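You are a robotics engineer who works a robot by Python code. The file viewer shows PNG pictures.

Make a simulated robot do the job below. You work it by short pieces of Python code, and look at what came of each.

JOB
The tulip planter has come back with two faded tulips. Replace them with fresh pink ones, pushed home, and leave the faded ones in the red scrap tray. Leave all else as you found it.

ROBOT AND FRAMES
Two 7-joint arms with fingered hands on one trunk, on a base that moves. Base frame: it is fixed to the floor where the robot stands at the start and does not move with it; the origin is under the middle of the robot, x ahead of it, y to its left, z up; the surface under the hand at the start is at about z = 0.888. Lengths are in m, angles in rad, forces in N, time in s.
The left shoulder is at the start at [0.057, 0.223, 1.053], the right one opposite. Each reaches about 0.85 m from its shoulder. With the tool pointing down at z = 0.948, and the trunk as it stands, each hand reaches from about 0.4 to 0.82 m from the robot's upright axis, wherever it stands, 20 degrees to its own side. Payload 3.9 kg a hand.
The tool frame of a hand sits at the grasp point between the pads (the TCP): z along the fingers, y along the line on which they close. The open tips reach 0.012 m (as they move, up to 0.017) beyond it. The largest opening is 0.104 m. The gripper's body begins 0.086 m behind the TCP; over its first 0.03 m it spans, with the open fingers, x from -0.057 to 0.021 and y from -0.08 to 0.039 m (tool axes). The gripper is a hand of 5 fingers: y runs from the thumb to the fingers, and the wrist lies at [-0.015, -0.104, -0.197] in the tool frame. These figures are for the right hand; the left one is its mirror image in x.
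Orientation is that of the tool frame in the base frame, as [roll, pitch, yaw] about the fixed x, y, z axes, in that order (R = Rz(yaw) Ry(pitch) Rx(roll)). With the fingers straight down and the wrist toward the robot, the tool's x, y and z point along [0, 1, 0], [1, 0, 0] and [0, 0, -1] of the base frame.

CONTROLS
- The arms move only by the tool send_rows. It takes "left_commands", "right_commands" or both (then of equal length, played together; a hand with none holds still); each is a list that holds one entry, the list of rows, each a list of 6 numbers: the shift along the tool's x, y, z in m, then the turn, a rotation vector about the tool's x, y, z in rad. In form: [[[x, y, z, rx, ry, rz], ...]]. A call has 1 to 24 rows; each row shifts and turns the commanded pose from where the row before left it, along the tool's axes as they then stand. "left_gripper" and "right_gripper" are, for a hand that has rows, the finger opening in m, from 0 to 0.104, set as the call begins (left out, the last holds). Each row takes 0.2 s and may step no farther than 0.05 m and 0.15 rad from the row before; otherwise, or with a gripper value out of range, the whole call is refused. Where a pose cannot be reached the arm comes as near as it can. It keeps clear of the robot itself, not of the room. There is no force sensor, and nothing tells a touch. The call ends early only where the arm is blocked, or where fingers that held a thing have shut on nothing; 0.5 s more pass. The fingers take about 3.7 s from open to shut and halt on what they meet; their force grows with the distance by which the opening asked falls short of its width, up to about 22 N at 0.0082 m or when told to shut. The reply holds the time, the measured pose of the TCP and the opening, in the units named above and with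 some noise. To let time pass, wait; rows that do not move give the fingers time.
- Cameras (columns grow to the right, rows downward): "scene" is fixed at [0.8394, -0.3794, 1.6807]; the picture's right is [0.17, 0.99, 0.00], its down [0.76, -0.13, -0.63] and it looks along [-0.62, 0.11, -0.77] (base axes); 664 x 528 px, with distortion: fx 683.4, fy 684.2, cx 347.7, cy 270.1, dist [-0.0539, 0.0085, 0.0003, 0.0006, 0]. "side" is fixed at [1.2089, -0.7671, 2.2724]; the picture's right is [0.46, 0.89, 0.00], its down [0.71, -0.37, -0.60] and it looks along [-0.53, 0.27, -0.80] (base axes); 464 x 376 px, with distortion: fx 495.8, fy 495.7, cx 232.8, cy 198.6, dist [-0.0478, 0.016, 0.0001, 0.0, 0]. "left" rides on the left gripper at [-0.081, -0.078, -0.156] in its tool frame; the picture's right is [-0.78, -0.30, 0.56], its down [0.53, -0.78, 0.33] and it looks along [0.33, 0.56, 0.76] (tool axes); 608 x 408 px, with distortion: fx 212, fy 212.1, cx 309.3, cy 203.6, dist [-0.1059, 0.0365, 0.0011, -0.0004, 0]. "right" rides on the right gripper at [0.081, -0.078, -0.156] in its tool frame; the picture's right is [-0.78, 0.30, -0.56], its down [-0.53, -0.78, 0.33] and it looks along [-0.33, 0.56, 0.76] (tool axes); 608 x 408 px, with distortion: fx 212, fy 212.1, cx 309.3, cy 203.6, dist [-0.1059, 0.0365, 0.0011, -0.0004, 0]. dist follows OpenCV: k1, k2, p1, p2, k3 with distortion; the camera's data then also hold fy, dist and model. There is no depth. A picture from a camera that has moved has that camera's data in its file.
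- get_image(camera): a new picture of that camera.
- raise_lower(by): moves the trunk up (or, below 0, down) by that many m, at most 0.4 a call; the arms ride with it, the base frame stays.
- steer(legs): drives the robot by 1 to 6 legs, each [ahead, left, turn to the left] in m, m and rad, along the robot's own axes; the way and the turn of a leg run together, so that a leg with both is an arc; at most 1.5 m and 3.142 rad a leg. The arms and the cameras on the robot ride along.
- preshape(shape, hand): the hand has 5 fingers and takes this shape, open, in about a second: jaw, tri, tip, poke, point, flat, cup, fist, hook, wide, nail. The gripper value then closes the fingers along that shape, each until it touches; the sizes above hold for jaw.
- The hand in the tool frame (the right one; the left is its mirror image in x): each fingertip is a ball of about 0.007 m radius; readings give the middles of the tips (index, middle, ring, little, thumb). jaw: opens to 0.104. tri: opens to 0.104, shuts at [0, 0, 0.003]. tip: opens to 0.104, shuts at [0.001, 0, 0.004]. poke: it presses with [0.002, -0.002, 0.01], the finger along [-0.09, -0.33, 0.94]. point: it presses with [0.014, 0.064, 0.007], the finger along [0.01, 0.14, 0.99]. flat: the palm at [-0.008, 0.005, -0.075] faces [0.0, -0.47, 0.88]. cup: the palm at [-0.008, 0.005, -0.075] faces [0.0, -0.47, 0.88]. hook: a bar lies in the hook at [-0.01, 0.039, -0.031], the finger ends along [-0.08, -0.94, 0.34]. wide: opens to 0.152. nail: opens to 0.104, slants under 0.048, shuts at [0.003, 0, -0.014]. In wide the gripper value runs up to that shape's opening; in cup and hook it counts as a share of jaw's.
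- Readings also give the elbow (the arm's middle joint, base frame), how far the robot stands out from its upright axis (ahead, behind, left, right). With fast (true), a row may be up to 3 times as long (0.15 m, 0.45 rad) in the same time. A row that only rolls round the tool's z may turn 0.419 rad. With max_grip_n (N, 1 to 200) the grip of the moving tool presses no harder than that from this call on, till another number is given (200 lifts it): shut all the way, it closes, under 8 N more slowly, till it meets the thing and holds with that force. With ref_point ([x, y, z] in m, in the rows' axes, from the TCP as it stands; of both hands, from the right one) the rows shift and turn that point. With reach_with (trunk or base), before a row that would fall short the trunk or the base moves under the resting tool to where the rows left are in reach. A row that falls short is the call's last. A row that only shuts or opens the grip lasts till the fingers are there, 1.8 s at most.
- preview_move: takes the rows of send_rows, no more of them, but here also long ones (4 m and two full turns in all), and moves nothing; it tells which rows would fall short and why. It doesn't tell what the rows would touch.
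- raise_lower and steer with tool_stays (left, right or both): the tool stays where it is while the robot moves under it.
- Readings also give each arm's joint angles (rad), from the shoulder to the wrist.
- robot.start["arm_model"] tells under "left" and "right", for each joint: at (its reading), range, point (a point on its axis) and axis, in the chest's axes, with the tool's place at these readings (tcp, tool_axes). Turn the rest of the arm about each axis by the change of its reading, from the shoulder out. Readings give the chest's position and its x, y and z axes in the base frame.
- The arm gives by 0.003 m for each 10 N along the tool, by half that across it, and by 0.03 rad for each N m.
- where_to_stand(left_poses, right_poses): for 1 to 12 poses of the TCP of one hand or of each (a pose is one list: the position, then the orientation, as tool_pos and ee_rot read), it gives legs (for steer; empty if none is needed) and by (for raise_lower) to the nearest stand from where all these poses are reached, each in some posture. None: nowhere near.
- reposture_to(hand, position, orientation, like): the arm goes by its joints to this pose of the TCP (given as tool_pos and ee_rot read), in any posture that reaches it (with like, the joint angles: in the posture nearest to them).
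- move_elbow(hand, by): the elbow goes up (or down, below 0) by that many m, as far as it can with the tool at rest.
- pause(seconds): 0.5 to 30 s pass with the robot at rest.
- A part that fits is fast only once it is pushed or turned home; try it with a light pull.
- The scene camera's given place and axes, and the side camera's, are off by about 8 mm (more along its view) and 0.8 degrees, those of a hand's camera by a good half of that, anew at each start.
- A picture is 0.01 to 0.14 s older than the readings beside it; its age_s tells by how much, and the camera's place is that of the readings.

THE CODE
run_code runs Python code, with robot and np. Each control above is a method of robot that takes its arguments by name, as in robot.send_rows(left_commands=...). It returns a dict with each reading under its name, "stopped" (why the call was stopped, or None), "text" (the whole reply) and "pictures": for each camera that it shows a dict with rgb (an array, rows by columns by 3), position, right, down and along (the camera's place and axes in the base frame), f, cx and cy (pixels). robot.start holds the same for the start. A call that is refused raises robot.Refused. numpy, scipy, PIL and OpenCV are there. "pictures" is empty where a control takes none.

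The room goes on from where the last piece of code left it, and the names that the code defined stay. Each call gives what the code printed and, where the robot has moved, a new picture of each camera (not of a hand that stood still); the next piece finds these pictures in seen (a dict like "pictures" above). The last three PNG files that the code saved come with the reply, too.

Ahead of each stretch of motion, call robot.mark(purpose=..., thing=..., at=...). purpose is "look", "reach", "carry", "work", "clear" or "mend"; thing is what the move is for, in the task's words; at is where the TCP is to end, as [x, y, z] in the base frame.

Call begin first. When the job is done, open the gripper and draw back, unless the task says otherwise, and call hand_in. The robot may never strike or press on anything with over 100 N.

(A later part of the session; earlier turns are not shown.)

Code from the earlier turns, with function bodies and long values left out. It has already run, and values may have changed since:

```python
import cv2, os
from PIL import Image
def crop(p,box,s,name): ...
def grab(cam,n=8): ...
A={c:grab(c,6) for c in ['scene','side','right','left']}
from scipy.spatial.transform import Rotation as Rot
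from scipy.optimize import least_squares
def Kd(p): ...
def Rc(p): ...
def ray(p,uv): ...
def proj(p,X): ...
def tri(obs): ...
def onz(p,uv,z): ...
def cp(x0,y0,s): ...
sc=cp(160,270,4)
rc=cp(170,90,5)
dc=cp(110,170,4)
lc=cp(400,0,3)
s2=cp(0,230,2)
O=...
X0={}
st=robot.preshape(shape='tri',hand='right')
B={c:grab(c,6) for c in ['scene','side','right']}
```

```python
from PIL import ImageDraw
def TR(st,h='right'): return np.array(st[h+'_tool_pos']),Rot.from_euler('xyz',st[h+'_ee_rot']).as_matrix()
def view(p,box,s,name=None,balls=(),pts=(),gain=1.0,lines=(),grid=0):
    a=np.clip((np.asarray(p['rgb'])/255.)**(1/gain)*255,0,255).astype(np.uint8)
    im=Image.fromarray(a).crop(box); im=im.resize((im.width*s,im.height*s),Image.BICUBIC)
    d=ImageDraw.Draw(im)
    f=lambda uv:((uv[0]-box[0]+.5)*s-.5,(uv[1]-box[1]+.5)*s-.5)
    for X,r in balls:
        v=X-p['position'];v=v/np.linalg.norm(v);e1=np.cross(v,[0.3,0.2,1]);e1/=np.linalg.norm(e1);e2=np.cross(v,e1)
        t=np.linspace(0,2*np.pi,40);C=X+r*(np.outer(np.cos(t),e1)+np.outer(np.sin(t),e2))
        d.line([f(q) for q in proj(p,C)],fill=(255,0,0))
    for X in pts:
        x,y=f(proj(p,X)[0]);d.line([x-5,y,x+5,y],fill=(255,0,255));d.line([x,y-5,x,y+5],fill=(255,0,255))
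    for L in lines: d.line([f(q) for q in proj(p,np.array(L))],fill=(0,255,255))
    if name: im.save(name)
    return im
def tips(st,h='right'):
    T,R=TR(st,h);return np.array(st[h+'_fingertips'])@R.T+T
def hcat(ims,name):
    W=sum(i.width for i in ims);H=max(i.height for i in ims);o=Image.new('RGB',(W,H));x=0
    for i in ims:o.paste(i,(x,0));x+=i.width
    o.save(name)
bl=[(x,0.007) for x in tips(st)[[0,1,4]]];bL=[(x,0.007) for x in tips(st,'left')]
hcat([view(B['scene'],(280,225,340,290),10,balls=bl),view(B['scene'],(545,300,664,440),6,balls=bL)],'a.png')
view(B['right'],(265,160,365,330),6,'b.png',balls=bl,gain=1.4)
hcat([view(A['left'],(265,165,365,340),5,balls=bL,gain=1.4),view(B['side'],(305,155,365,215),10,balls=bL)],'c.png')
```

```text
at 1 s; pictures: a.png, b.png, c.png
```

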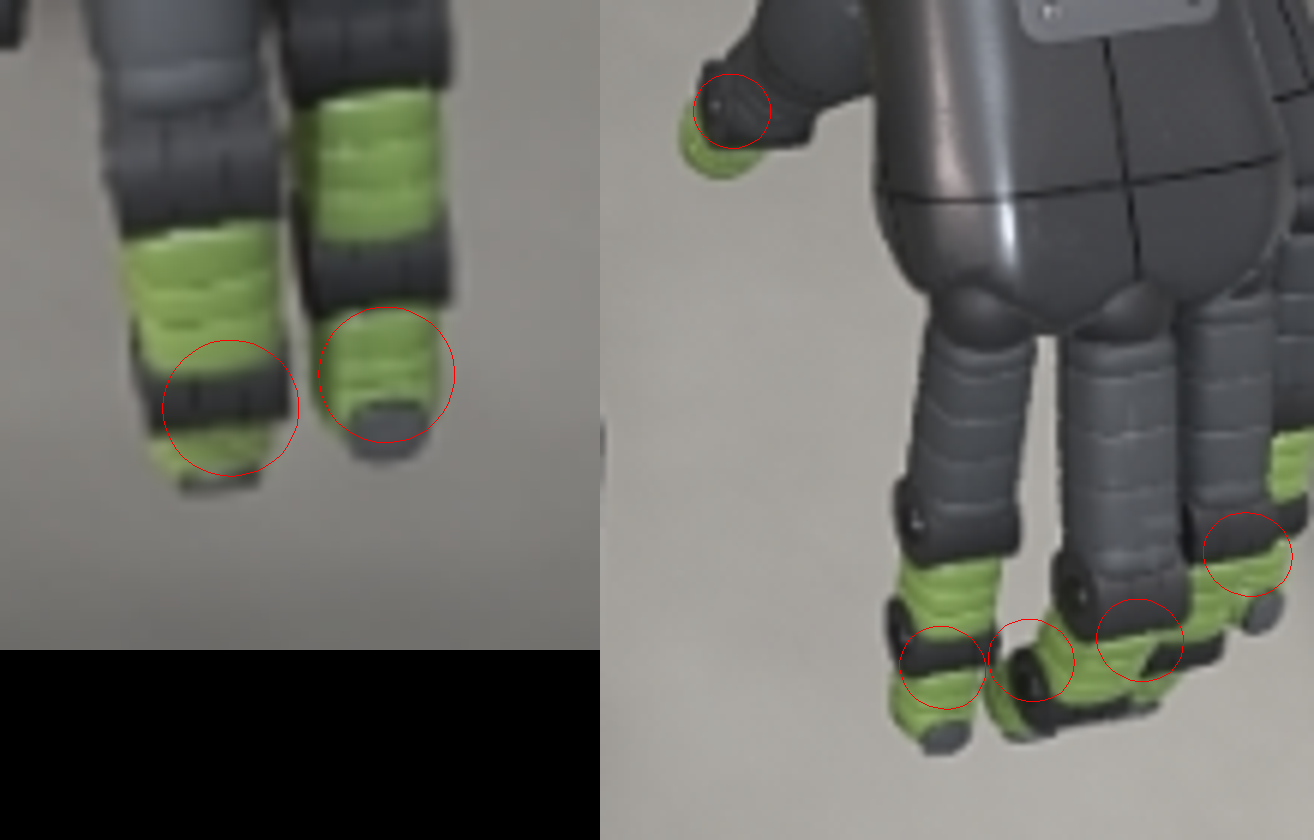

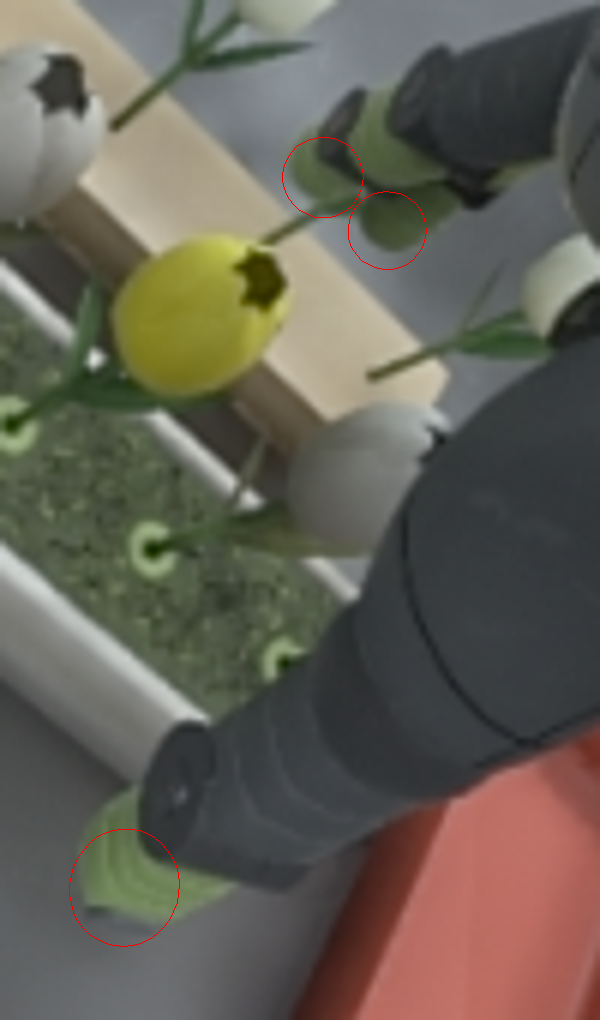

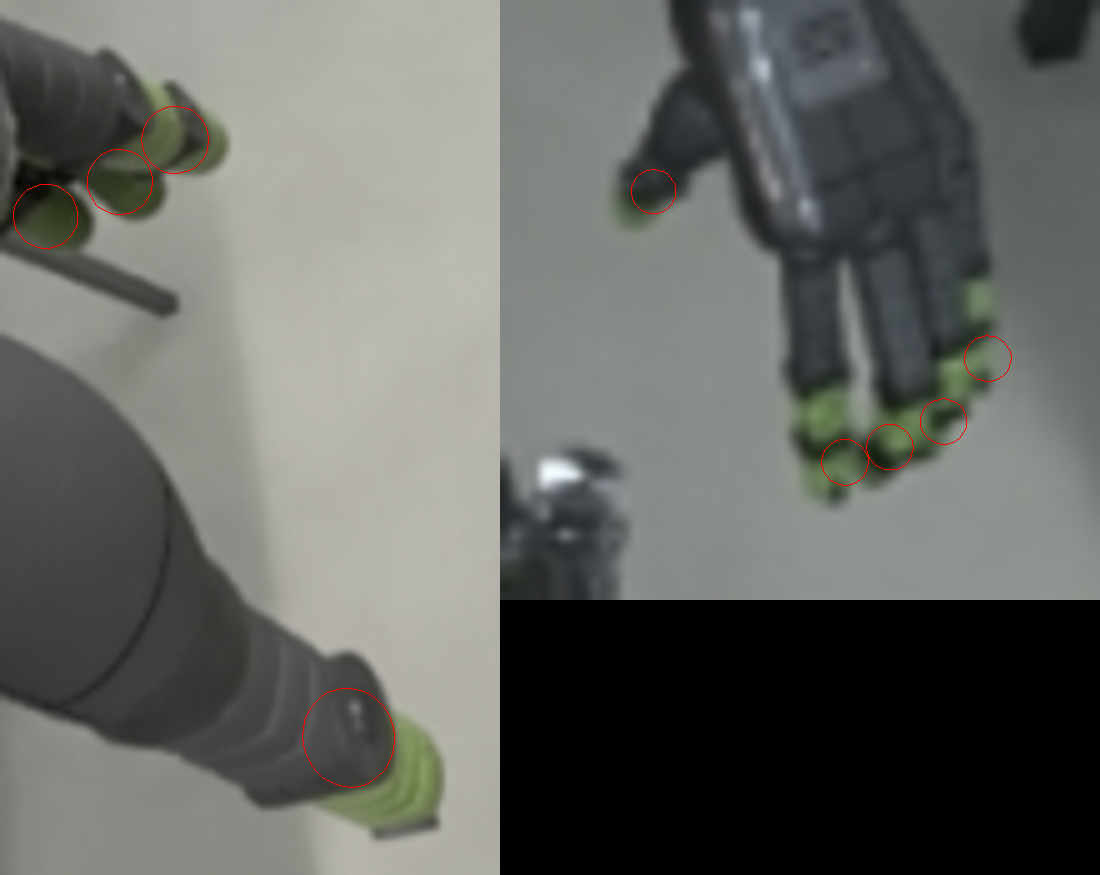

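```python
PICS={'scene':('scene',A['scene']),'side':('side',A['side']),'right':('right',A['right']),'left':('left',A['left'])}
OBS=[]  # (pic, name, uv, sigma)
for k,o in O.items():
    if k in('bNL','postbase','trFL','plFL','plNL','trFR'):continue
    for c,uv in o.items(): OBS.append((c,k,uv,0.3 if k[0]=='s' else 0.7))
OBS+= [('left','plNL',lc(550,968),2.5),('scene','plNL',sc(1083,297),0.7),('right','plNL',rc(62,470),1),('side','plNL',dc(648,101),1)]
OBS+= [('left','plFL',lc(343,673),1.5),('scene','plFL',sc(1089,502),0.7),('side','plFL',dc(676,172),1)]
KN=[] # (camname,pic,X,uv,sigma)
tr=tips(st);tl=tips(st,'left')
a=cp(280,225,10);KN+=[('scene',B['scene'],tr[0],a(376,390),1),('scene',B['scene'],tr[1],a(212,425),1)]
a=cp(545,300,6);KN+=[('scene',B['scene'],tl[0],a(332,706),1),('scene',B['scene'],tl[1],a(425,700),1),('scene',B['scene'],tl[4],a(120,140),1)]
a=cp(265,160,6);KN+=[('right',B['right'],tr[0],a(329,163),.7),('right',B['right'],tr[1],a(395,214),.7),('right',B['right'],tr[4],a(133,862),1)]
a=cp(265,165,5);KN+=[('left',A['left'],tl[0],a(196,142),.7),('left',A['left'],tl[1],a(134,188),.7),('left',A['left'],tl[2],a(62,222),.7),('left',A['left'],tl[4],a(395,780),1.5)]
a=cp(305,155,10);KN+=[('side',B['side'],tl[0],a(326,481),.7),('side',B['side'],tl[4],a(136,207),.7)]
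CAMS=['scene','side','right','left']
def corr(p,c):
    q=dict(p);R=Rc(p);R2=R@Rot.from_rotvec(c[3:]).as_matrix()
    q['position']=np.array(p['position'])+R@c[:3];q['right'],q['down'],q['along']=R2.T;return q
CC={c:np.zeros(6) for c in CAMS};PC={};XS={}
def BA(verbose=True):
    global CC,PC,XS
    names=sorted({o[1] for o in OBS if sum(1 for b in OBS if b[1]==o[1])>1})
    hp=[k for k,v in PICS.items() if v[0] in('right','left')]
    x0=np.concatenate([np.zeros(24+6*len(hp))]+[tri([(PICS[o[0]][1],o[2]) for o in OBS if o[1]==n])[0] for n in names])
    def un(x):
        return {c:x[6*i:6*i+6] for i,c in enumerate(CAMS)},{k:x[24+6*i:30+6*i] for i,k in enumerate(hp)},dict(zip(names,x[24+6*len(hp):].reshape(-1,3)))
    grp={k:[o for o in OBS if o[0]==k and o[1] in names] for k in PICS}
    def res(x):
        C,Pc,X=un(x);r=[]
        for k,(c,p) in PICS.items():
            g=grp[k]
            if not g: continue
            q=corr(p,C[c]+Pc.get(k,0))
            r.append(((proj(q,np.array([X[o[1]] for o in g]))-np.array([o[2] for o in g]))/np.array([o[3] for o in g])[:,None]).ravel())
        for c,p,Xk,uv,s in KN: r.append((proj(corr(p,C[c]),Xk)[0]-uv)/s)
        for c in CAMS:
            s=np.array([.005,.005,.009,.009,.009,.009])*(1 if c in('scene','side') else .6);r.append(C[c]/s)
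        for k in hp: r.append(Pc[k]/np.array([.0004]*3+[.0015]*3))
        return np.concatenate(r)
    s=least_squares(res,x0,loss='soft_l1',f_scale=1.5,x_scale=0.002)
    CC,PC,XS=un(s.x)
    if verbose:
        print('rms',np.sqrt(np.mean(s.fun**2)),'max',np.abs(s.fun).max())
        for c in CAMS:print(c,CC[c])
        cov=np.linalg.inv(s.jac.T@s.jac);sd=np.sqrt(np.diag(cov))[24+6*len(hp):].reshape(-1,3)
        for n,e in zip(names,sd):print(n,XS[n],e)
BA()
def C(p,c): return corr(p,CC[c])
```

```text
rms 0.4763977928834858 max 2.6003033799920723
scene [ 0.0001  0.0028  0.006   0.0065  0.0028 -0.0132]
side [-0.0007 -0.0032 -0.0045 -0.0008  0.0037 -0.009 ]
right [-0.0006  0.0018 -0.0034 -0.0036 -0.003   0.0008]
left [-0.0045 -0.0009  0.0089  0.0013  0.0003  0.0007]
bFL [ 0.5772 -0.2529  0.9282] [0.001  0.0008 0.0018]
bFR [ 0.522  -0.5156  0.9261] [0.0015 0.0014 0.0027]
h1 [ 0.5004 -0.4811  0.9264] [0.0014 0.0013 0.0025]
h2 [ 0.5167 -0.4123  0.9308] [0.0043 0.0011 0.0096]
h3 [ 0.529  -0.3443  0.9263] [0.0012 0.001  0.0023]
h4 [ 0.5434 -0.2761  0.9262] [0.001  0.0009 0.0018]
p2 [ 0.5164 -0.4144  1.0657] [0.0038 0.001  0.0071]
p4 [ 0.5458 -0.2776  1.0675] [0.001  0.0008 0.0015]
plFL [ 0.4597 -0.2094  0.9628] [0.0012 0.0009 0.0024]
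plNL [ 0.387  -0.1939  0.9603] [0.0012 0.001  0.0022]
plNR [ 0.3259 -0.49    0.9609] [0.0051 0.0016 0.007 ]
postL [ 0.6948 -0.293   1.3581] [0.0059 0.0044 0.0118]
s1 [ 0.3691 -0.4625  0.9597] [0.0011 0.0011 0.0016]
s2 [ 0.3807 -0.4061  0.9595] [0.001  0.0009 0.0015]
s3 [ 0.3926 -0.3497  0.9599] [0.0009 0.0008 0.0014]
s4 [ 0.4044 -0.2929  0.9597] [0.0008 0.0007 0.0014]
s5 [ 0.4161 -0.2362  0.9597] [0.0008 0.0007 0.0014]
t2 [ 0.3799 -0.4067  1.0916] [0.0051 0.001  0.0066]
t3 [ 0.3932 -0.3495  1.093 ] [0.0009 0.0008 0.0012]
t4 [ 0.405  -0.2932  1.0931] [0.0009 0.0008 0.0012]
t5 [ 0.4165 -0.237   1.0932] [0.0009 0.0007 0.0012]
trNL [ 0.2112 -0.5313  0.9287] [0.006  0.002  0.0073]
trNR [ 0.1843 -0.6527  0.9289] [0.0056 0.0026 0.0065]
at 1 s; pictures: none, as the robot has not moved
```

```python
S=C(A['scene'],'scene');D=C(A['side'],'side');Rr=C(A['right'],'right');Ll=C(A['left'],'left')
rr=XS['s5']-XS['s1'];rr[2]=0;rr/=np.linalg.norm(rr);uu=np.array([rr[1],-rr[0],0]);Z=np.array([0,0,1.]);print(rr,uu)
print('postR',onz(D,dc(203,262),1.358))
for n,uv in dict(NL=s2(326,106),NR=s2(153,97),FR=s2(33,400),FL=s2(245,414)).items():print(n,onz(S,uv,0.929))
print('FR',tri([(S,s2(36,398)),(Rr,rc(1060,1025))]))
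print('floor',onz(S,s2(168,131),0.891),onz(S,s2(312,139),0.891))
print('table edge',onz(S,s2(340,119),0.888),onz(S,s2(877,153),0.888),onz(S,s2(110,103),0.888))
print('box',onz(S,s2(72,217),0.888),onz(S,s2(103,135),0.888),tri([(S,s2(48,22)),(D,np.array([104,196.5]))]))
def ring(c,r,z): t=np.linspace(0,2*np.pi,40);return np.stack([c[0]+r*np.cos(t),c[1]+r*np.sin(t),z+0*t],1)
prof=[(0.007,1.093),(0.0135,1.082),(0.0165,1.066),(0.014,1.054),(0.007,1.047)]
L=[ring(XS['t4'],r,z) for r,z in prof]
L2=[ring(XS['p4'],r,z-0.0256) for r,z in prof]
hcat([view(S,(330,285,385,345),8,lines=L),view(Rr,(245,160,295,210),8,lines=L),view(Ll,(495,0,608,100),4,lines=L2)],'a.png')
M=robot.start['arm_model']['right']
def fk(q,st):
    R=np.eye(3);t=np.zeros(3);pts=[]
    for i in range(7):
        p=np.array(M['point'][i]);a=np.array(M['axis'][i]);pts.append(R@p+t)
        Ri=Rot.from_rotvec(a/np.linalg.norm(a)*(q[i]-M['at'][i])).as_matrix()
        t=t+R@(p-Ri@p);R=R@Ri
    Cp=np.array(st['chest position']);Ca=np.array(st['chest axes']).T
    return Cp+Ca@(R@np.array(M['tcp'])+t),Ca@R@np.array(M['tool_axes']).T,Cp+np.array(pts)@Ca.T
RG=np.array(M['range'])
def ik(T,R,q0,st):
    def f(q):
        t,r,_=fk(q,st);m=(q-RG.mean(1))/(np.ptp(RG,axis=1)/2)
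        return np.concatenate([(t-T)*100,Rot.from_matrix(r.T@R).as_rotvec()*20,0.2*(q-q0),0.15*m**5])
    s=least_squares(f,np.clip(q0,RG[:,0]+.02,RG[:,1]-.02),bounds=(RG[:,0]+.01,RG[:,1]-.01))
    return s.x,np.linalg.norm(s.fun[:3])/100,np.linalg.norm(s.fun[3:6])/20
def Rdown(hd): return Rot.from_euler('z',hd,degrees=True).as_matrix()@np.array([[0,1,0],[1,0,0],[0,0,-1.]])
q0=np.array(st['right_joint angles'])
for hd in (0,20,40):
    for n,z in(('s2',1.066),('s4',1.066),('s4',1.14),('h2',1.04),('h4',1.04),('h4',1.14)):
        q,e1,e2=ik(np.r_[XS[n][:2],z],Rdown(hd),q0,st);print(hd,n,z,q,round(e1,4),fk(q,st)[2][3])
```

```text
[0.2034 0.9791 0.    ] [ 0.9791 -0.2034  0.    ]
postR [ 0.6221 -0.6392  1.358 ]
NL [ 0.2112 -0.5313  0.929 ]
NR [ 0.1844 -0.6526  0.929 ]
FR [ 0.4124 -0.7042  0.929 ]
FL [ 0.4401 -0.5771  0.929 ]
FR (array([ 0.4104, -0.7028,  0.9256]), [array([0.9, 0.7]), array([0.4, 0.4])])
floor [ 0.1853 -0.6528  0.891 ] [ 0.2085 -0.5487  0.891 ]
table edge [ 0.1906 -0.5294  0.888 ] [ 0.2805 -0.1484  0.888 ] [ 0.1494 -0.6991  0.888 ]
box [ 0.2497 -0.7144  0.888 ] [ 0.1793 -0.7009  0.888 ] (array([ 0.1841, -0.6969,  1.0125]), [array([-0.2,  1.2]), array([-0.1, -0.5])])
0 s2 1.066 [ 0.7241  1.7827  0.0623  2.0478  1.7475 -1.452   0.4821] 0.0 [ 0.0368 -0.5431  1.1233]
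0 s4 1.066 [ 0.2175  2.1222  0.4517  2.1632  1.8499 -1.1551  0.8142] 0.0 [ 0.0655 -0.4976  1.2331]
0 s4 1.14 [ 0.2262  2.2183  0.5596  1.9662  2.0271 -1.2668  0.6836] 0.0 [ 0.0613 -0.478   1.2601]
0 h2 1.04 [-0.102   2.095   0.4226  1.687   1.8661 -1.0048  0.3688] 0.0 [ 0.1197 -0.5026  1.2136]
0 h4 1.04 [-0.2981  2.3612  0.6247  1.7747  1.8232 -0.933   0.7531] 0.0 [ 0.1792 -0.4452  1.2619]
0 h4 1.14 [-0.245   2.4318  0.7409  1.5391  2.01   -1.1448  0.5695] 0.0 [ 0.173  -0.4263  1.2836]
20 s2 1.066 [ 0.5547  1.6073  0.3222  1.942   1.831  -1.5689  0.108 ] 0.0 [ 0.0677 -0.5502  1.0774]
20 s4 1.066 [ 0.1943  2.0096  0.4696  2.0925  1.9901 -1.1275  0.3595] 0.0 [ 0.0705 -0.5158  1.2012]
20 s4 1.14 [ 0.1776  2.1213  0.5998  1.9002  2.1543 -1.2479  0.2731] 0.0 [ 0.0712 -0.4964  1.2346]
20 h2 1.04 [-0.1934  2.0361  0.5244  1.568   2.0929 -1.0475 -0.1415] 0.0 [ 0.1279 -0.5114  1.1934]
20 h4 1.04 [-0.348   2.2818  0.6706  1.7005  2.0391 -0.8893  0.2264] 0.0 [ 0.1802 -0.4632  1.2403]
20 h4 1.14 [-0.3037  2.3675  0.7957  1.4634  2.1839 -1.1275  0.1178] 0.0 [ 0.1798 -0.4419  1.2651]
40 s2 1.066 [ 0.4409  1.6783  0.3328  1.8134  2.0741 -1.517  -0.313 ] 0.0 [ 0.0639 -0.5481  1.0986]
40 s4 1.066 [ 0.0899  1.9535  0.5447  1.9873  2.1827 -1.1593 -0.1006] 0.0 [ 0.084  -0.5231  1.1837]
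40 s4 1.14 [ 0.0661  2.0692  0.6817  1.7999  2.3169 -1.2928 -0.1391] 0.0 [ 0.089  -0.5048  1.2187]
40 h2 1.04 [-0.3492  2.0375  0.6608  1.4051  2.3154 -1.1826 -0.6151] 0.0 [ 0.1486 -0.5101  1.1836]
40 h4 1.04 [-0.4675  2.235   0.7901  1.5744  2.2657 -0.9797 -0.2916] 0.0 [ 0.1944 -0.4723  1.2171]
40 h4 1.14 [-0.4174  2.3408  0.9028  1.3317  2.3569 -1.2228 -0.3228] 0.0 [ 0.199  -0.4473  1.2466]
at 1 s; pictures: a.png
```

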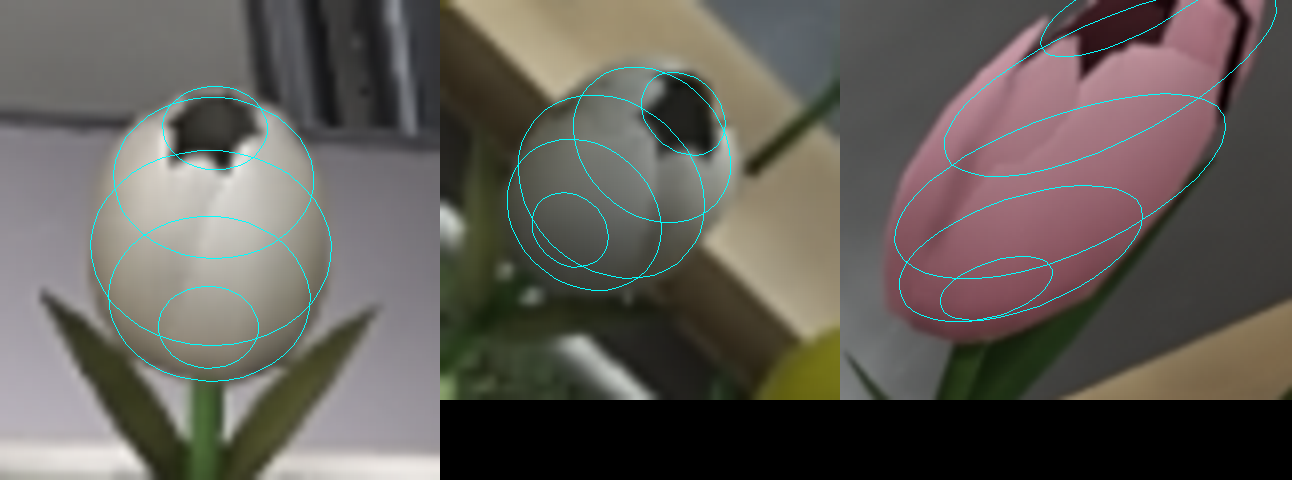

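```python
from scipy.interpolate import PchipInterpolator
CT,CR=np.array([0.3293,-0.3403,1.1440]),Rdown(0)
def mkrows(poses,T=None,R=None):
    T=CT.copy() if T is None else T;R=CR.copy() if R is None else R;rows=[]
    for t,r in poses:
        rows.append([float(v) for v in np.r_[R.T@(t-T),Rot.from_matrix(R.T@r).as_rotvec()]]);T,R=t,r
    return rows
def path(wps,v=0.03,w=0.11,T=None,R=None,nmin=1):
    T=CT if T is None else T;R=CR if R is None else R
    Pp=np.array([T]+[np.array(a,float) for a,b in wps]);V=np.array([np.zeros(3)]+[Rot.from_matrix(b@R.T).as_rotvec() for a,b in wps])
    dl=lambda P_,V_:np.maximum(np.linalg.norm(np.diff(P_,axis=0),axis=1)/v,np.linalg.norm(np.diff(V_,axis=0),axis=1)/w)+1e-9
    s=np.r_[0,np.cumsum(dl(Pp,V))];f=PchipInterpolator(s,np.c_[Pp,V])
    ss=np.linspace(0,s[-1],400);Y=f(ss);L=np.r_[0,np.cumsum(dl(Y[:,:3],Y[:,3:]))]
    n=max(nmin,int(np.ceil(L[-1]+1.4))) if L[-1]>1 else nmin
    wt=np.ones(n)
    if n>=3: wt[0]=wt[-1]=.45
    if n>=5: wt[1]=wt[-2]=.85
    Y=f(np.interp(np.cumsum(wt)/wt.sum()*L[-1],L,ss))
    return [(y[:3],Rot.from_rotvec(y[3:]).as_matrix()@R) for y in Y]
def go(poses,grip=None,**kw):
    global CT,CR,st
    if grip is not None: kw['right_gripper']=grip
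    st=robot.send_rows(right_commands=[mkrows(poses)],**kw)
    CT,CR=poses[-1][0].copy(),poses[-1][1].copy()
    T,R=TR(st)
    print('t',st['t'],'stopped',st['stopped'],'T',T,'err',T-CT,Rot.from_matrix(R@CR.T).as_rotvec(),'grip',st['right_grip_width'],'q',st['right_joint angles'],'elbow',st['right_elbow'],'chest',st['chest position'])
    return st
RG20=Rdown(20)
def Rrel(th,roll=0,yaw=0):
    R=Rdown(np.degrees(np.arctan2(rr[1],rr[0]))+roll)
    return Rot.from_euler('z',yaw,degrees=True).as_matrix()@Rot.from_rotvec(-rr*np.radians(th)).as_matrix()@R
TC=np.array([0.311,-0.616,0]);tray=lambda a,b,z:TC+a*uu+b*rr+z*Z
print(Rrel(70))
for roll in(0,-20):
    q,e1,e2=ik(tray(-0.06,0,0.952),Rrel(70,roll),q0,st);print(q,e1,e2,fk(q,st)[2][[3,5]])
g4=np.r_[XS['t4'][:2],1.070]
ps=path([(g4+[-0.015,-0.01,0.064],Rdown(16)),(g4+[0,0,0.043],RG20)])
print(robot.preview_move(right_commands=[mkrows(ps)])['text'])
robot.mark(purpose="reach",thing="faded tulip",at=[float(x) for x in g4])
go(ps,grip=0.06)
B1={c:grab(c,6) for c in ['scene','right']}
bl=[(x,0.007) for x in tips(st)[[0,1,4]]]
view(C(B1['right'],'right'),(170,100,400,350),5,'a.png',balls=bl,pts=list(XS.values()),gain=1.3)
view(C(B1['scene'],'scene'),(290,250,430,390),6,'b.png',balls=bl,pts=list(XS.values()))
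```

```text
[[-0.3349  0.2034  0.9201]
 [ 0.0696  0.9791 -0.1911]
 [-0.9397 -0.     -0.342 ]]
[ 2.4318  2.41   -1.6125  1.6983  2.2722 -1.459  -2.3945] 6.271411535901066e-05 0.0005275333534074935 [[-0.1191 -0.4568  0.9049]
 [ 0.0545 -0.6692  1.0337]]
[ 2.5806  2.4902 -1.6482  1.701   2.2979 -1.4004 -2.1387] 6.072956308031304e-05 0.000505306073597195 [[-0.1065 -0.4376  0.8664]
 [ 0.0425 -0.6655  0.9993]]
every row is in reach
right fingertips at the last pose, as now bent (base frame): [[0.454, -0.264, 1.111], [0.461, -0.28, 1.11], [0.404, -0.318, 1.164], [0.406, -0.329, 1.17], [0.347, -0.312, 1.112]]
t 3.0 stopped None T [ 0.4019 -0.2918  1.1136] err [-0.0031  0.0014  0.0006] [ 0.0018 -0.0021 -0.0009] grip 0.0599 q [0.206, 2.094, 0.543, 1.984, 2.112, -1.197, 0.312] elbow [0.0678, -0.5009, 1.2263] chest [0.0189, -0.002, 1.0593]
at 3 s; pictures: scene, right, side, a.png, b.png
```

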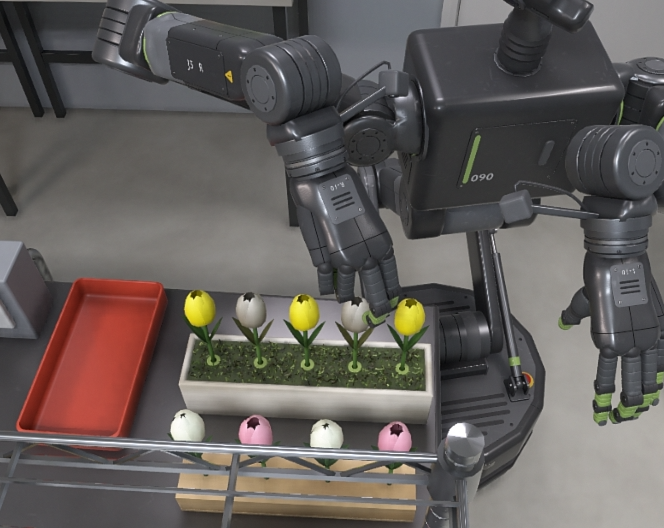

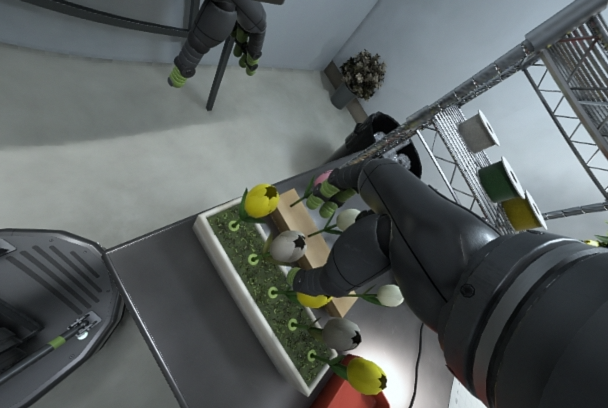

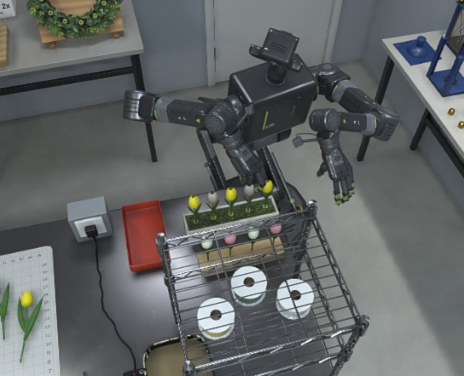

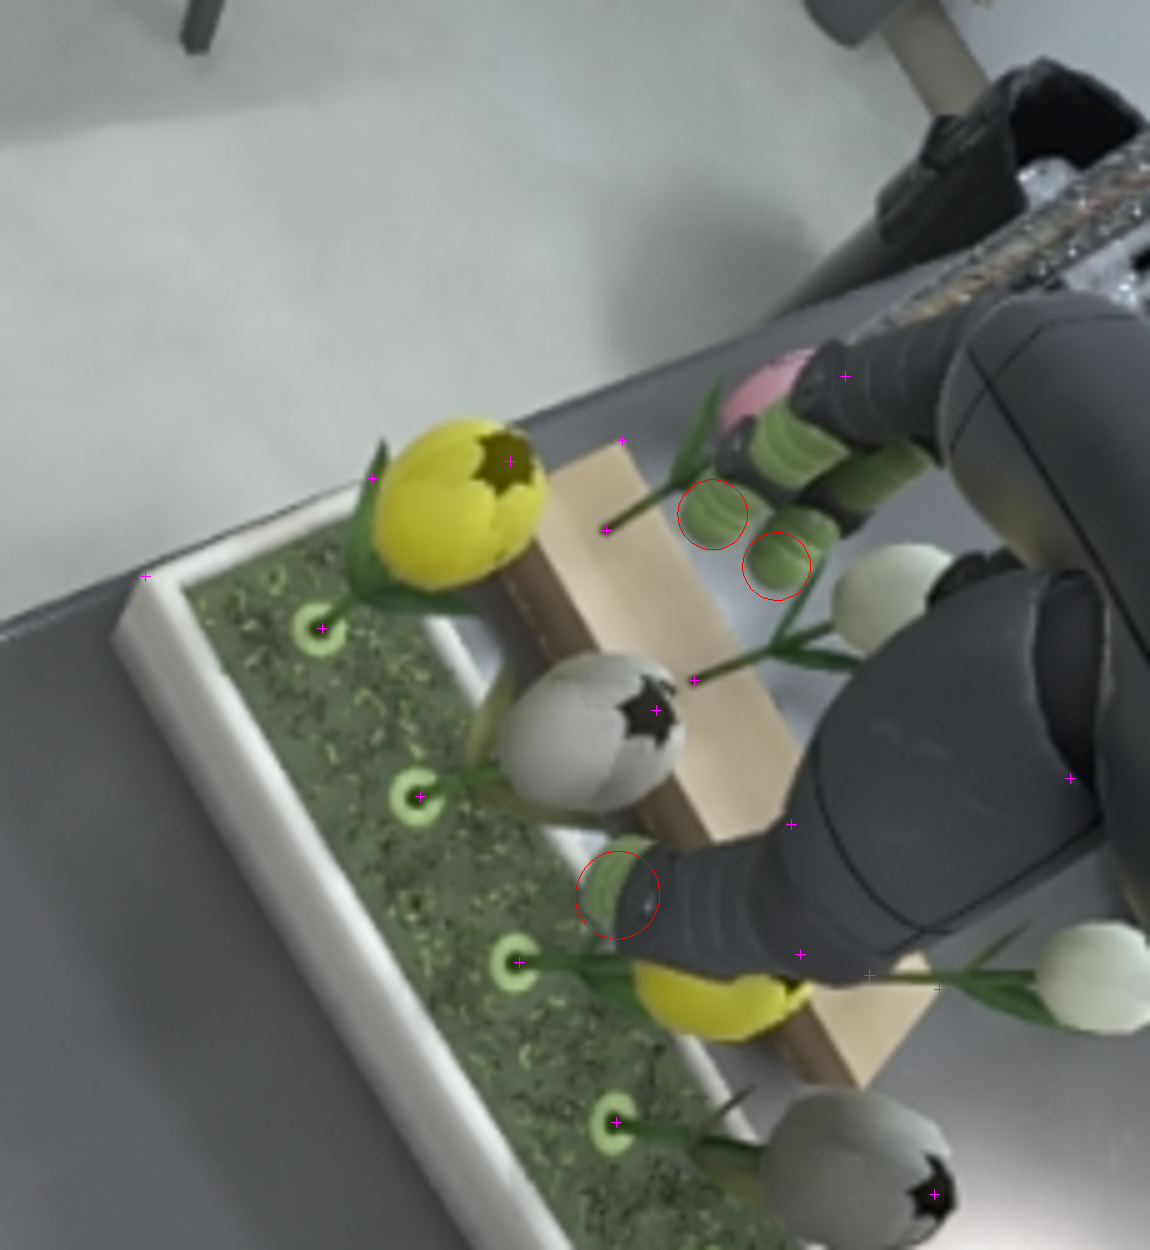

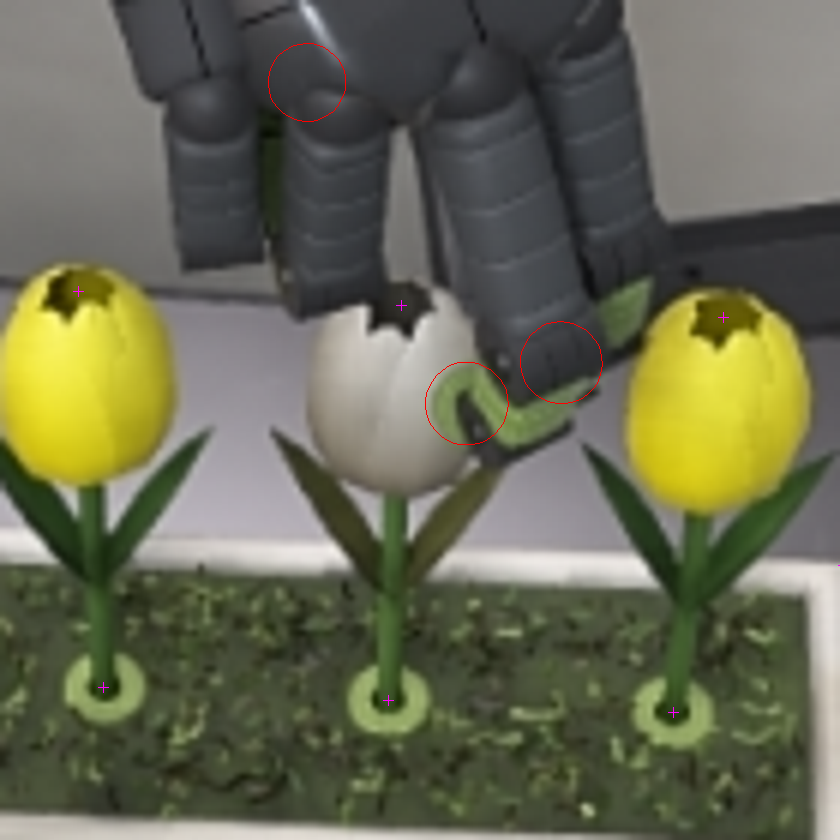

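```python
print(st['text'])
for rows in ([[0,0,0,0,0,0]],[[0.0,0.05,0,0,0,0.15]],[[0.0,0.05,0,0,0,0],[0,0,0,0,0,0.15]]):
    r=robot.preview_move(right_commands=[rows]);print(r)
print(tips(st))
print(np.array(mkrows(ps,np.array([0.3293,-0.3403,1.1440]),Rdown(0))))
```

```text
t: 3.0
left_tool_pos: [0.5001, -0.0594, 1.0518]
left_ee_rot: [-3.141, -0.002, 1.571]
left_grip_width: 0.1037
left_shape: jaw
left_fingertips: [[-0.0064, 0.0578, 0.0023], [0.0101, 0.0586, 0.0038], [0.0284, 0.06, 0.0001], [0.0429, 0.0566, -0.0192], [0.0, -0.0591, 0.0016]]
left_joint angles: [1.876, 0.056, -1.091, 1.573, 1.023, -1.962, 1.281]
left_elbow: [0.3798, 0.2263, 1.1064]
right_tool_pos: [0.4019, -0.2918, 1.1136]
right_ee_rot: [3.139, -0.001, 1.919]
right_grip_width: 0.0599
right_shape: tri
right_fingertips: [[0.0088, 0.0374, 0.0034], [-0.0093, 0.0365, 0.0043], [-0.024, -0.0065, -0.0558], [-0.036, -0.0078, -0.0616], [0.0009, -0.0383, 0.0032]]
right_joint angles: [0.206, 2.094, 0.543, 1.984, 2.112, -1.197, 0.312]
right_elbow: [0.0678, -0.5009, 1.2263]
right joints allow a turn about the tool's z of: [1.92, -2.094]
trunk travel left (down, up): [-0.177, 0.215]
robot x, y, heading: [-0.0003, -0.001, -0.005]
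stands out: [0.577, 0.423, 0.288, 0.584]
chest position: [0.0189, -0.002, 1.0593]
chest axes: [[0.9863, 0.0003, -0.165], [0.0, 1.0, 0.0018], [0.165, -0.0018, 0.9863]]
{'stopped': None, 'text': 'every row is in reach\nright fingertips at the last pose, as now bent (base frame): [[0.434, -0.271, 1.11], [0.44, -0.287, 1.11], [0.404, -0.318, 1.169], [0.407, -0.328, 1.175], [0.367, -0.305, 1.111]]', 'every row is in reach': '', 'right fingertips at the last pose, as now bent (base frame)': [[0.434, -0.271, 1.11], [0.44, -0.287, 1.11], [0.404, -0.318, 1.169], [0.407, -0.328, 1.175], [0.367, -0.305, 1.111]], 'pictures': {}}
{'stopped': None, 'text': 'every row is in reach\nright fingertips at the last pose, as now bent (base frame): [[0.484, -0.258, 1.11], [0.487, -0.276, 1.11], [0.447, -0.3, 1.169], [0.449, -0.311, 1.175], [0.412, -0.282, 1.111]]', 'every row is in reach': '', 'right fingertips at the last pose, as now bent (base frame)': [[0.484, -0.258, 1.11], [0.487, -0.276, 1.11], [0.447, -0.3, 1.169], [0.449, -0.311, 1.175], [0.412, -0.282, 1.111]], 'pictures': {}}
{'stopped': None, 'text': 'every row is in reach\nright fingertips at the last pose, as now bent (base frame): [[0.484, -0.258, 1.11], [0.487, -0.276, 1.11], [0.447, -0.3, 1.169], [0.449, -0.311, 1.175], [0.412, -0.282, 1.111]]', 'every row is in reach': '', 'right fingertips at the last pose, as now bent (base frame)': [[0.484, -0.258, 1.11], [0.487, -0.276, 1.11], [0.447, -0.3, 1.169], [0.449, -0.311, 1.175], [0.412, -0.282, 1.111]], 'pictures': {}}
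[[ 0.4341 -0.2708  1.1103]
 [ 0.4394 -0.2881  1.1094]
 [ 0.4039 -0.3167  1.1694]
 [ 0.4067 -0.3284  1.1751]
 [ 0.3656 -0.304   1.1103]]
[[ 0.0062  0.0104  0.0002  0.      0.     -0.0478]
 [ 0.0109  0.0202  0.0018  0.      0.     -0.0903]
 [ 0.011   0.0248  0.0052  0.      0.     -0.1062]
 [ 0.0065  0.0188  0.0128  0.      0.     -0.0775]
 [ 0.0019  0.0068  0.011   0.      0.     -0.0272]]
at 3 s; pictures: scene, side
```

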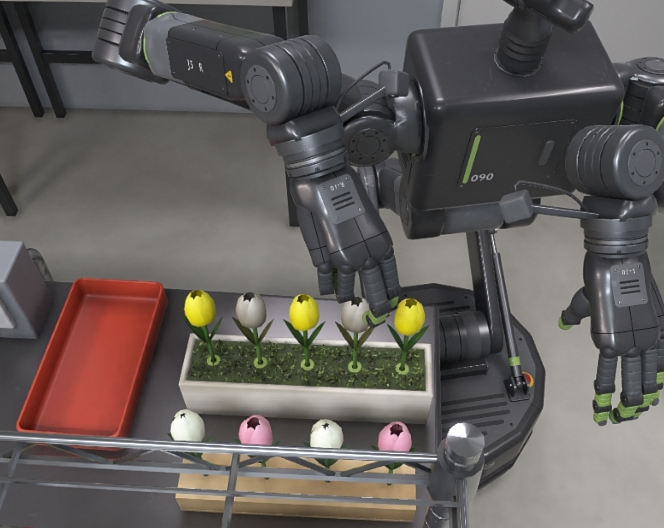

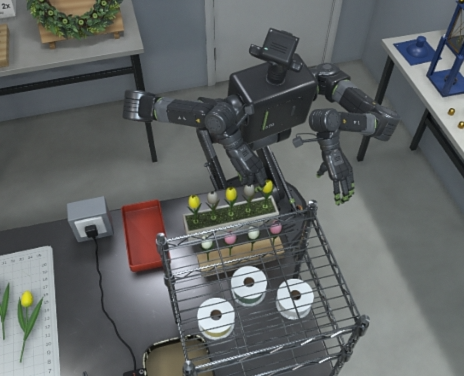

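```python
CT=np.array([0.4022,-0.2918,1.1137])
PICS['r1']=('right',B1['right']);a=cp(170,100,5)
for n,uv,s in [('s5',a(319,629),.3),('s4',a(417,797),.3),('s3',a(516,963),.3),('s2',a(614,1123),.3),('t5',a(505,462),.7),('t4',a(651,711),.7),('t2',a(935,1194),1),('h4',a(606,529),.7),('h3',a(695,682),.7),('bFL',a(621,441),.7),('bFR',a(940,990),1)]:
    OBS.append(('r1',n,uv,s))
tr=tips(st);KN+=[('right',B1['right'],tr[0],a(715,514),.7),('right',B1['right'],tr[1],a(778,561),.7)]
a=cp(290,250,6);KN+=[('scene',B1['scene'],tr[1],a(470,402),1)]
BA()
g4=np.r_[(XS['t4'][:2]+XS['s4'][:2])/2,1.071]
robot.mark(purpose="reach",thing="faded tulip",at=[float(x) for x in g4])
go(path([(g4+[0,0,0.025],RG20),(g4,RG20)],v=0.02),grip=0.05)
B2={c:grab(c,4) for c in ['scene','right']}
bl=[(x,0.007) for x in tips(st)[[0,1,4]]]
view(C(B2['right'],'right'),(200,140,400,340),5,'a.png',balls=bl,pts=list(XS.values()),gain=1.3)
view(C(B2['scene'],'scene'),(280,250,430,390),6,'b.png',balls=bl,pts=list(XS.values()))
```

```text
rms 0.46111058624029305 max 2.6117149397934116
scene [-0.0001  0.0028  0.006   0.0064  0.0029 -0.0134]
side [-0.0006 -0.0032 -0.005  -0.001   0.0036 -0.0092]
right [-0.0006  0.0022 -0.0033 -0.0031 -0.0033 -0.0002]
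left [-0.0045 -0.0009  0.0089  0.001   0.0002  0.0015]
bFL [ 0.5771 -0.2528  0.9276] [0.0009 0.0008 0.0016]
bFR [ 0.522  -0.5157  0.9258] [0.0014 0.0013 0.0023]
h1 [ 0.5002 -0.4813  0.9257] [0.0014 0.0012 0.0024]
h2 [ 0.5166 -0.4124  0.9302] [0.0043 0.0011 0.0096]
h3 [ 0.5289 -0.3444  0.9258] [0.0011 0.0009 0.0018]
h4 [ 0.5433 -0.2761  0.9258] [0.0009 0.0008 0.0016]
p2 [ 0.5163 -0.4146  1.0652] [0.0038 0.0009 0.0071]
p4 [ 0.5455 -0.2776  1.0668] [0.0009 0.0008 0.0014]
plFL [ 0.4595 -0.2093  0.9624] [0.0012 0.0009 0.0023]
plNL [ 0.3867 -0.1938  0.9595] [0.0011 0.0009 0.0021]
plNR [ 0.3256 -0.4902  0.9602] [0.005  0.0015 0.007 ]
postL [ 0.6948 -0.2932  1.3582] [0.0059 0.0043 0.0117]
s1 [ 0.3688 -0.4627  0.9591] [0.001  0.001  0.0015]
s2 [ 0.3803 -0.4062  0.9588] [0.0009 0.0008 0.0013]
s3 [ 0.3922 -0.3497  0.959 ] [0.0008 0.0007 0.0012]
s4 [ 0.404  -0.2929  0.9589] [0.0007 0.0006 0.0012]
s5 [ 0.4157 -0.2361  0.9589] [0.0007 0.0006 0.0012]
t2 [ 0.3802 -0.4068  1.0919] [0.001  0.0009 0.0013]
t3 [ 0.3928 -0.3496  1.0925] [0.0009 0.0007 0.0011]
t4 [ 0.4045 -0.2931  1.0923] [0.0007 0.0006 0.001 ]
t5 [ 0.416  -0.2369  1.0924] [0.0007 0.0006 0.001 ]
trNL [ 0.2107 -0.5316  0.928 ] [0.006  0.0019 0.0073]
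trNR [ 0.1839 -0.653   0.9281] [0.0056 0.0026 0.0065]
t 4.3 stopped None T [ 0.403  -0.293   1.0701] err [-0.0012  0.     -0.0009] [ 0.0018 -0.0021 -0.0009] grip 0.0491 q [0.204, 2.026, 0.475, 2.087, 2.009, -1.133, 0.361] elbow [0.0675, -0.5117, 1.2082] chest [0.019, -0.002, 1.0593]
at 4 s; pictures: scene, right, side, a.png, b.png
```

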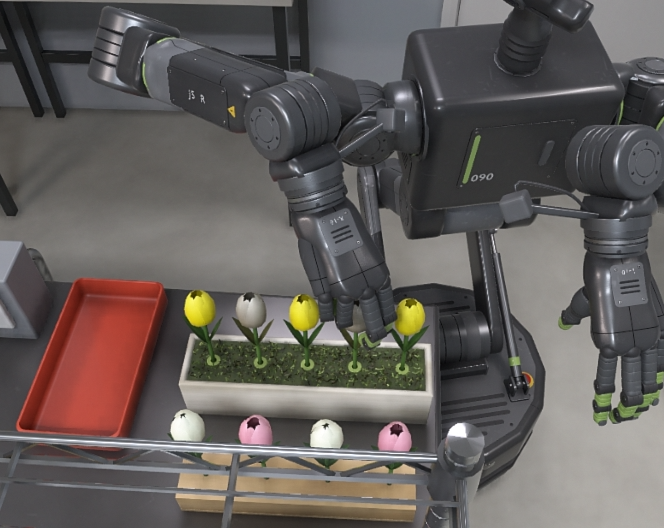

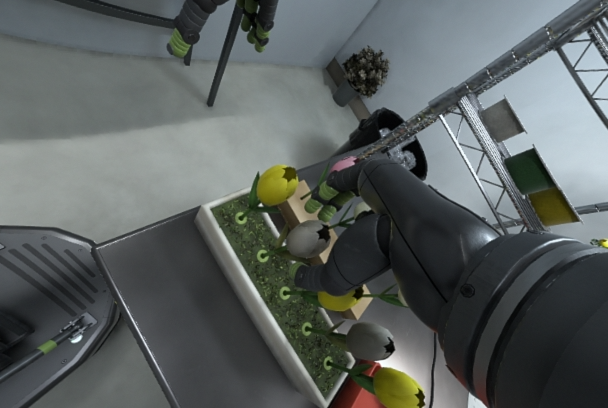

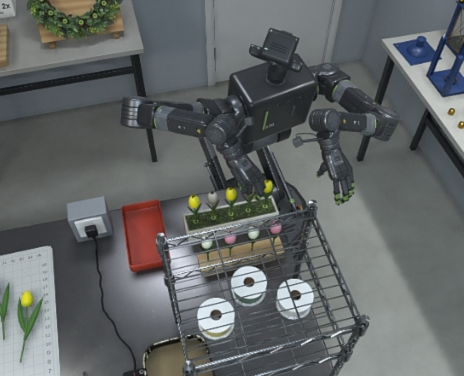

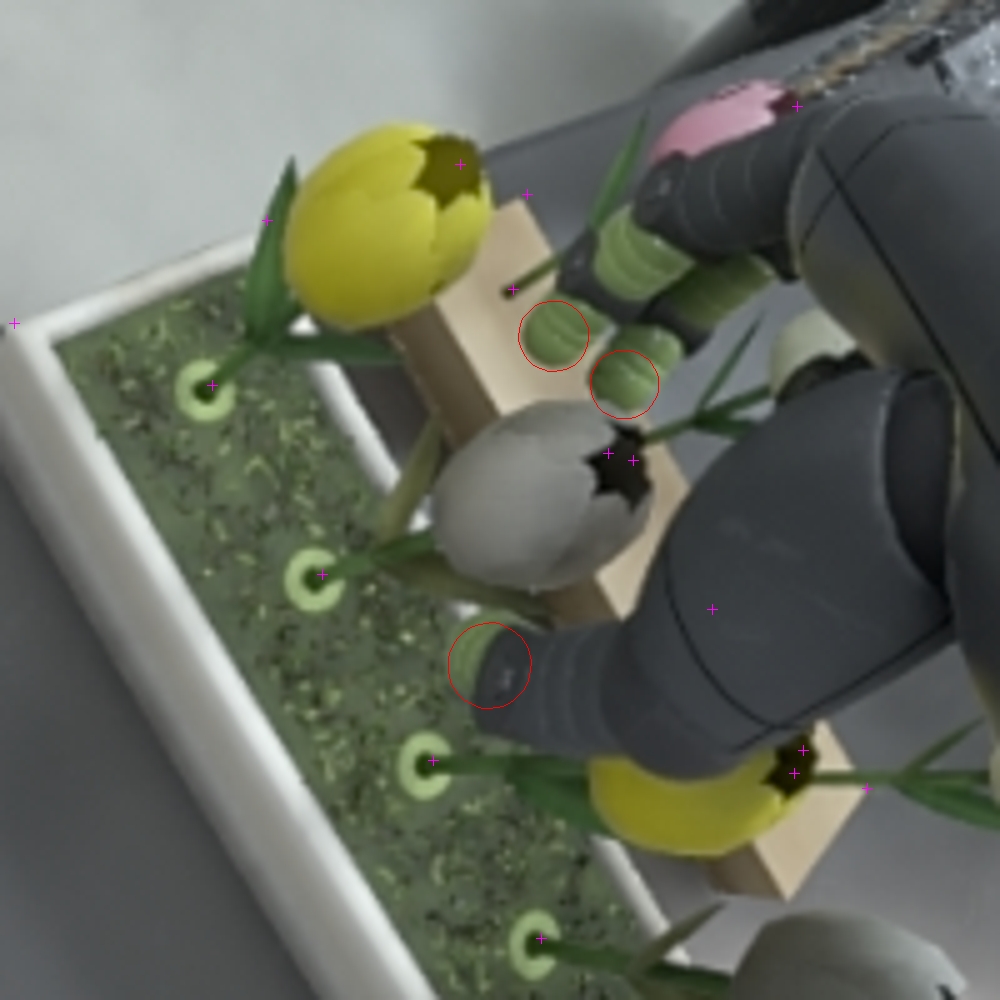

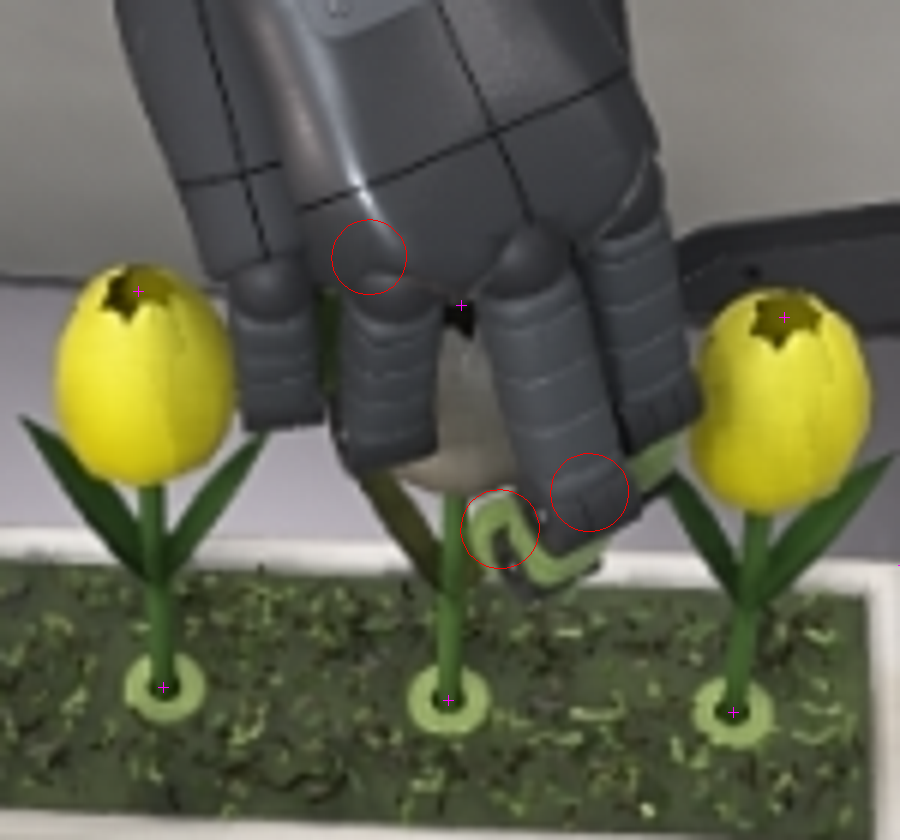

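```python
def look(n=4,rb=(200,140,400,340),sb=(280,250,430,390),rs=5,ss=6,pts=None):
    Bx={c:grab(c,n) for c in ['scene','right']}
    bl=[(x,0.007) for x in tips(st)[[0,1,4]]]
    if pts is None: pts=list(XS.values())
    view(C(Bx['right'],'right'),rb,rs,'a.png',balls=bl,pts=pts,gain=1.3)
    view(C(Bx['scene'],'scene'),sb,ss,'b.png',balls=bl,pts=pts)
    Bx['st']=st
    return Bx
go([(CT,CR)],grip=0.0,max_grip_n=15)
print(st['right_fingertips'])
B3=look()
```

```text
t 6.0 stopped None T [ 0.4032 -0.2931  1.0701] err [-0.001  -0.0001 -0.0009] [ 0.0018 -0.0021 -0.0009] grip 0.0239 q [0.206, 2.026, 0.475, 2.087, 2.009, -1.133, 0.363] elbow [0.0675, -0.5117, 1.2082] chest [0.0196, -0.0023, 1.0576]
[[0.0087, 0.0179, 0.0047], [-0.0095, 0.0188, 0.0046], [-0.0248, -0.0078, -0.06], [-0.0364, -0.0073, -0.0658], [0.0, -0.0223, 0.0032]]
at 6 s; pictures: scene, right, side, a.png, b.png
```

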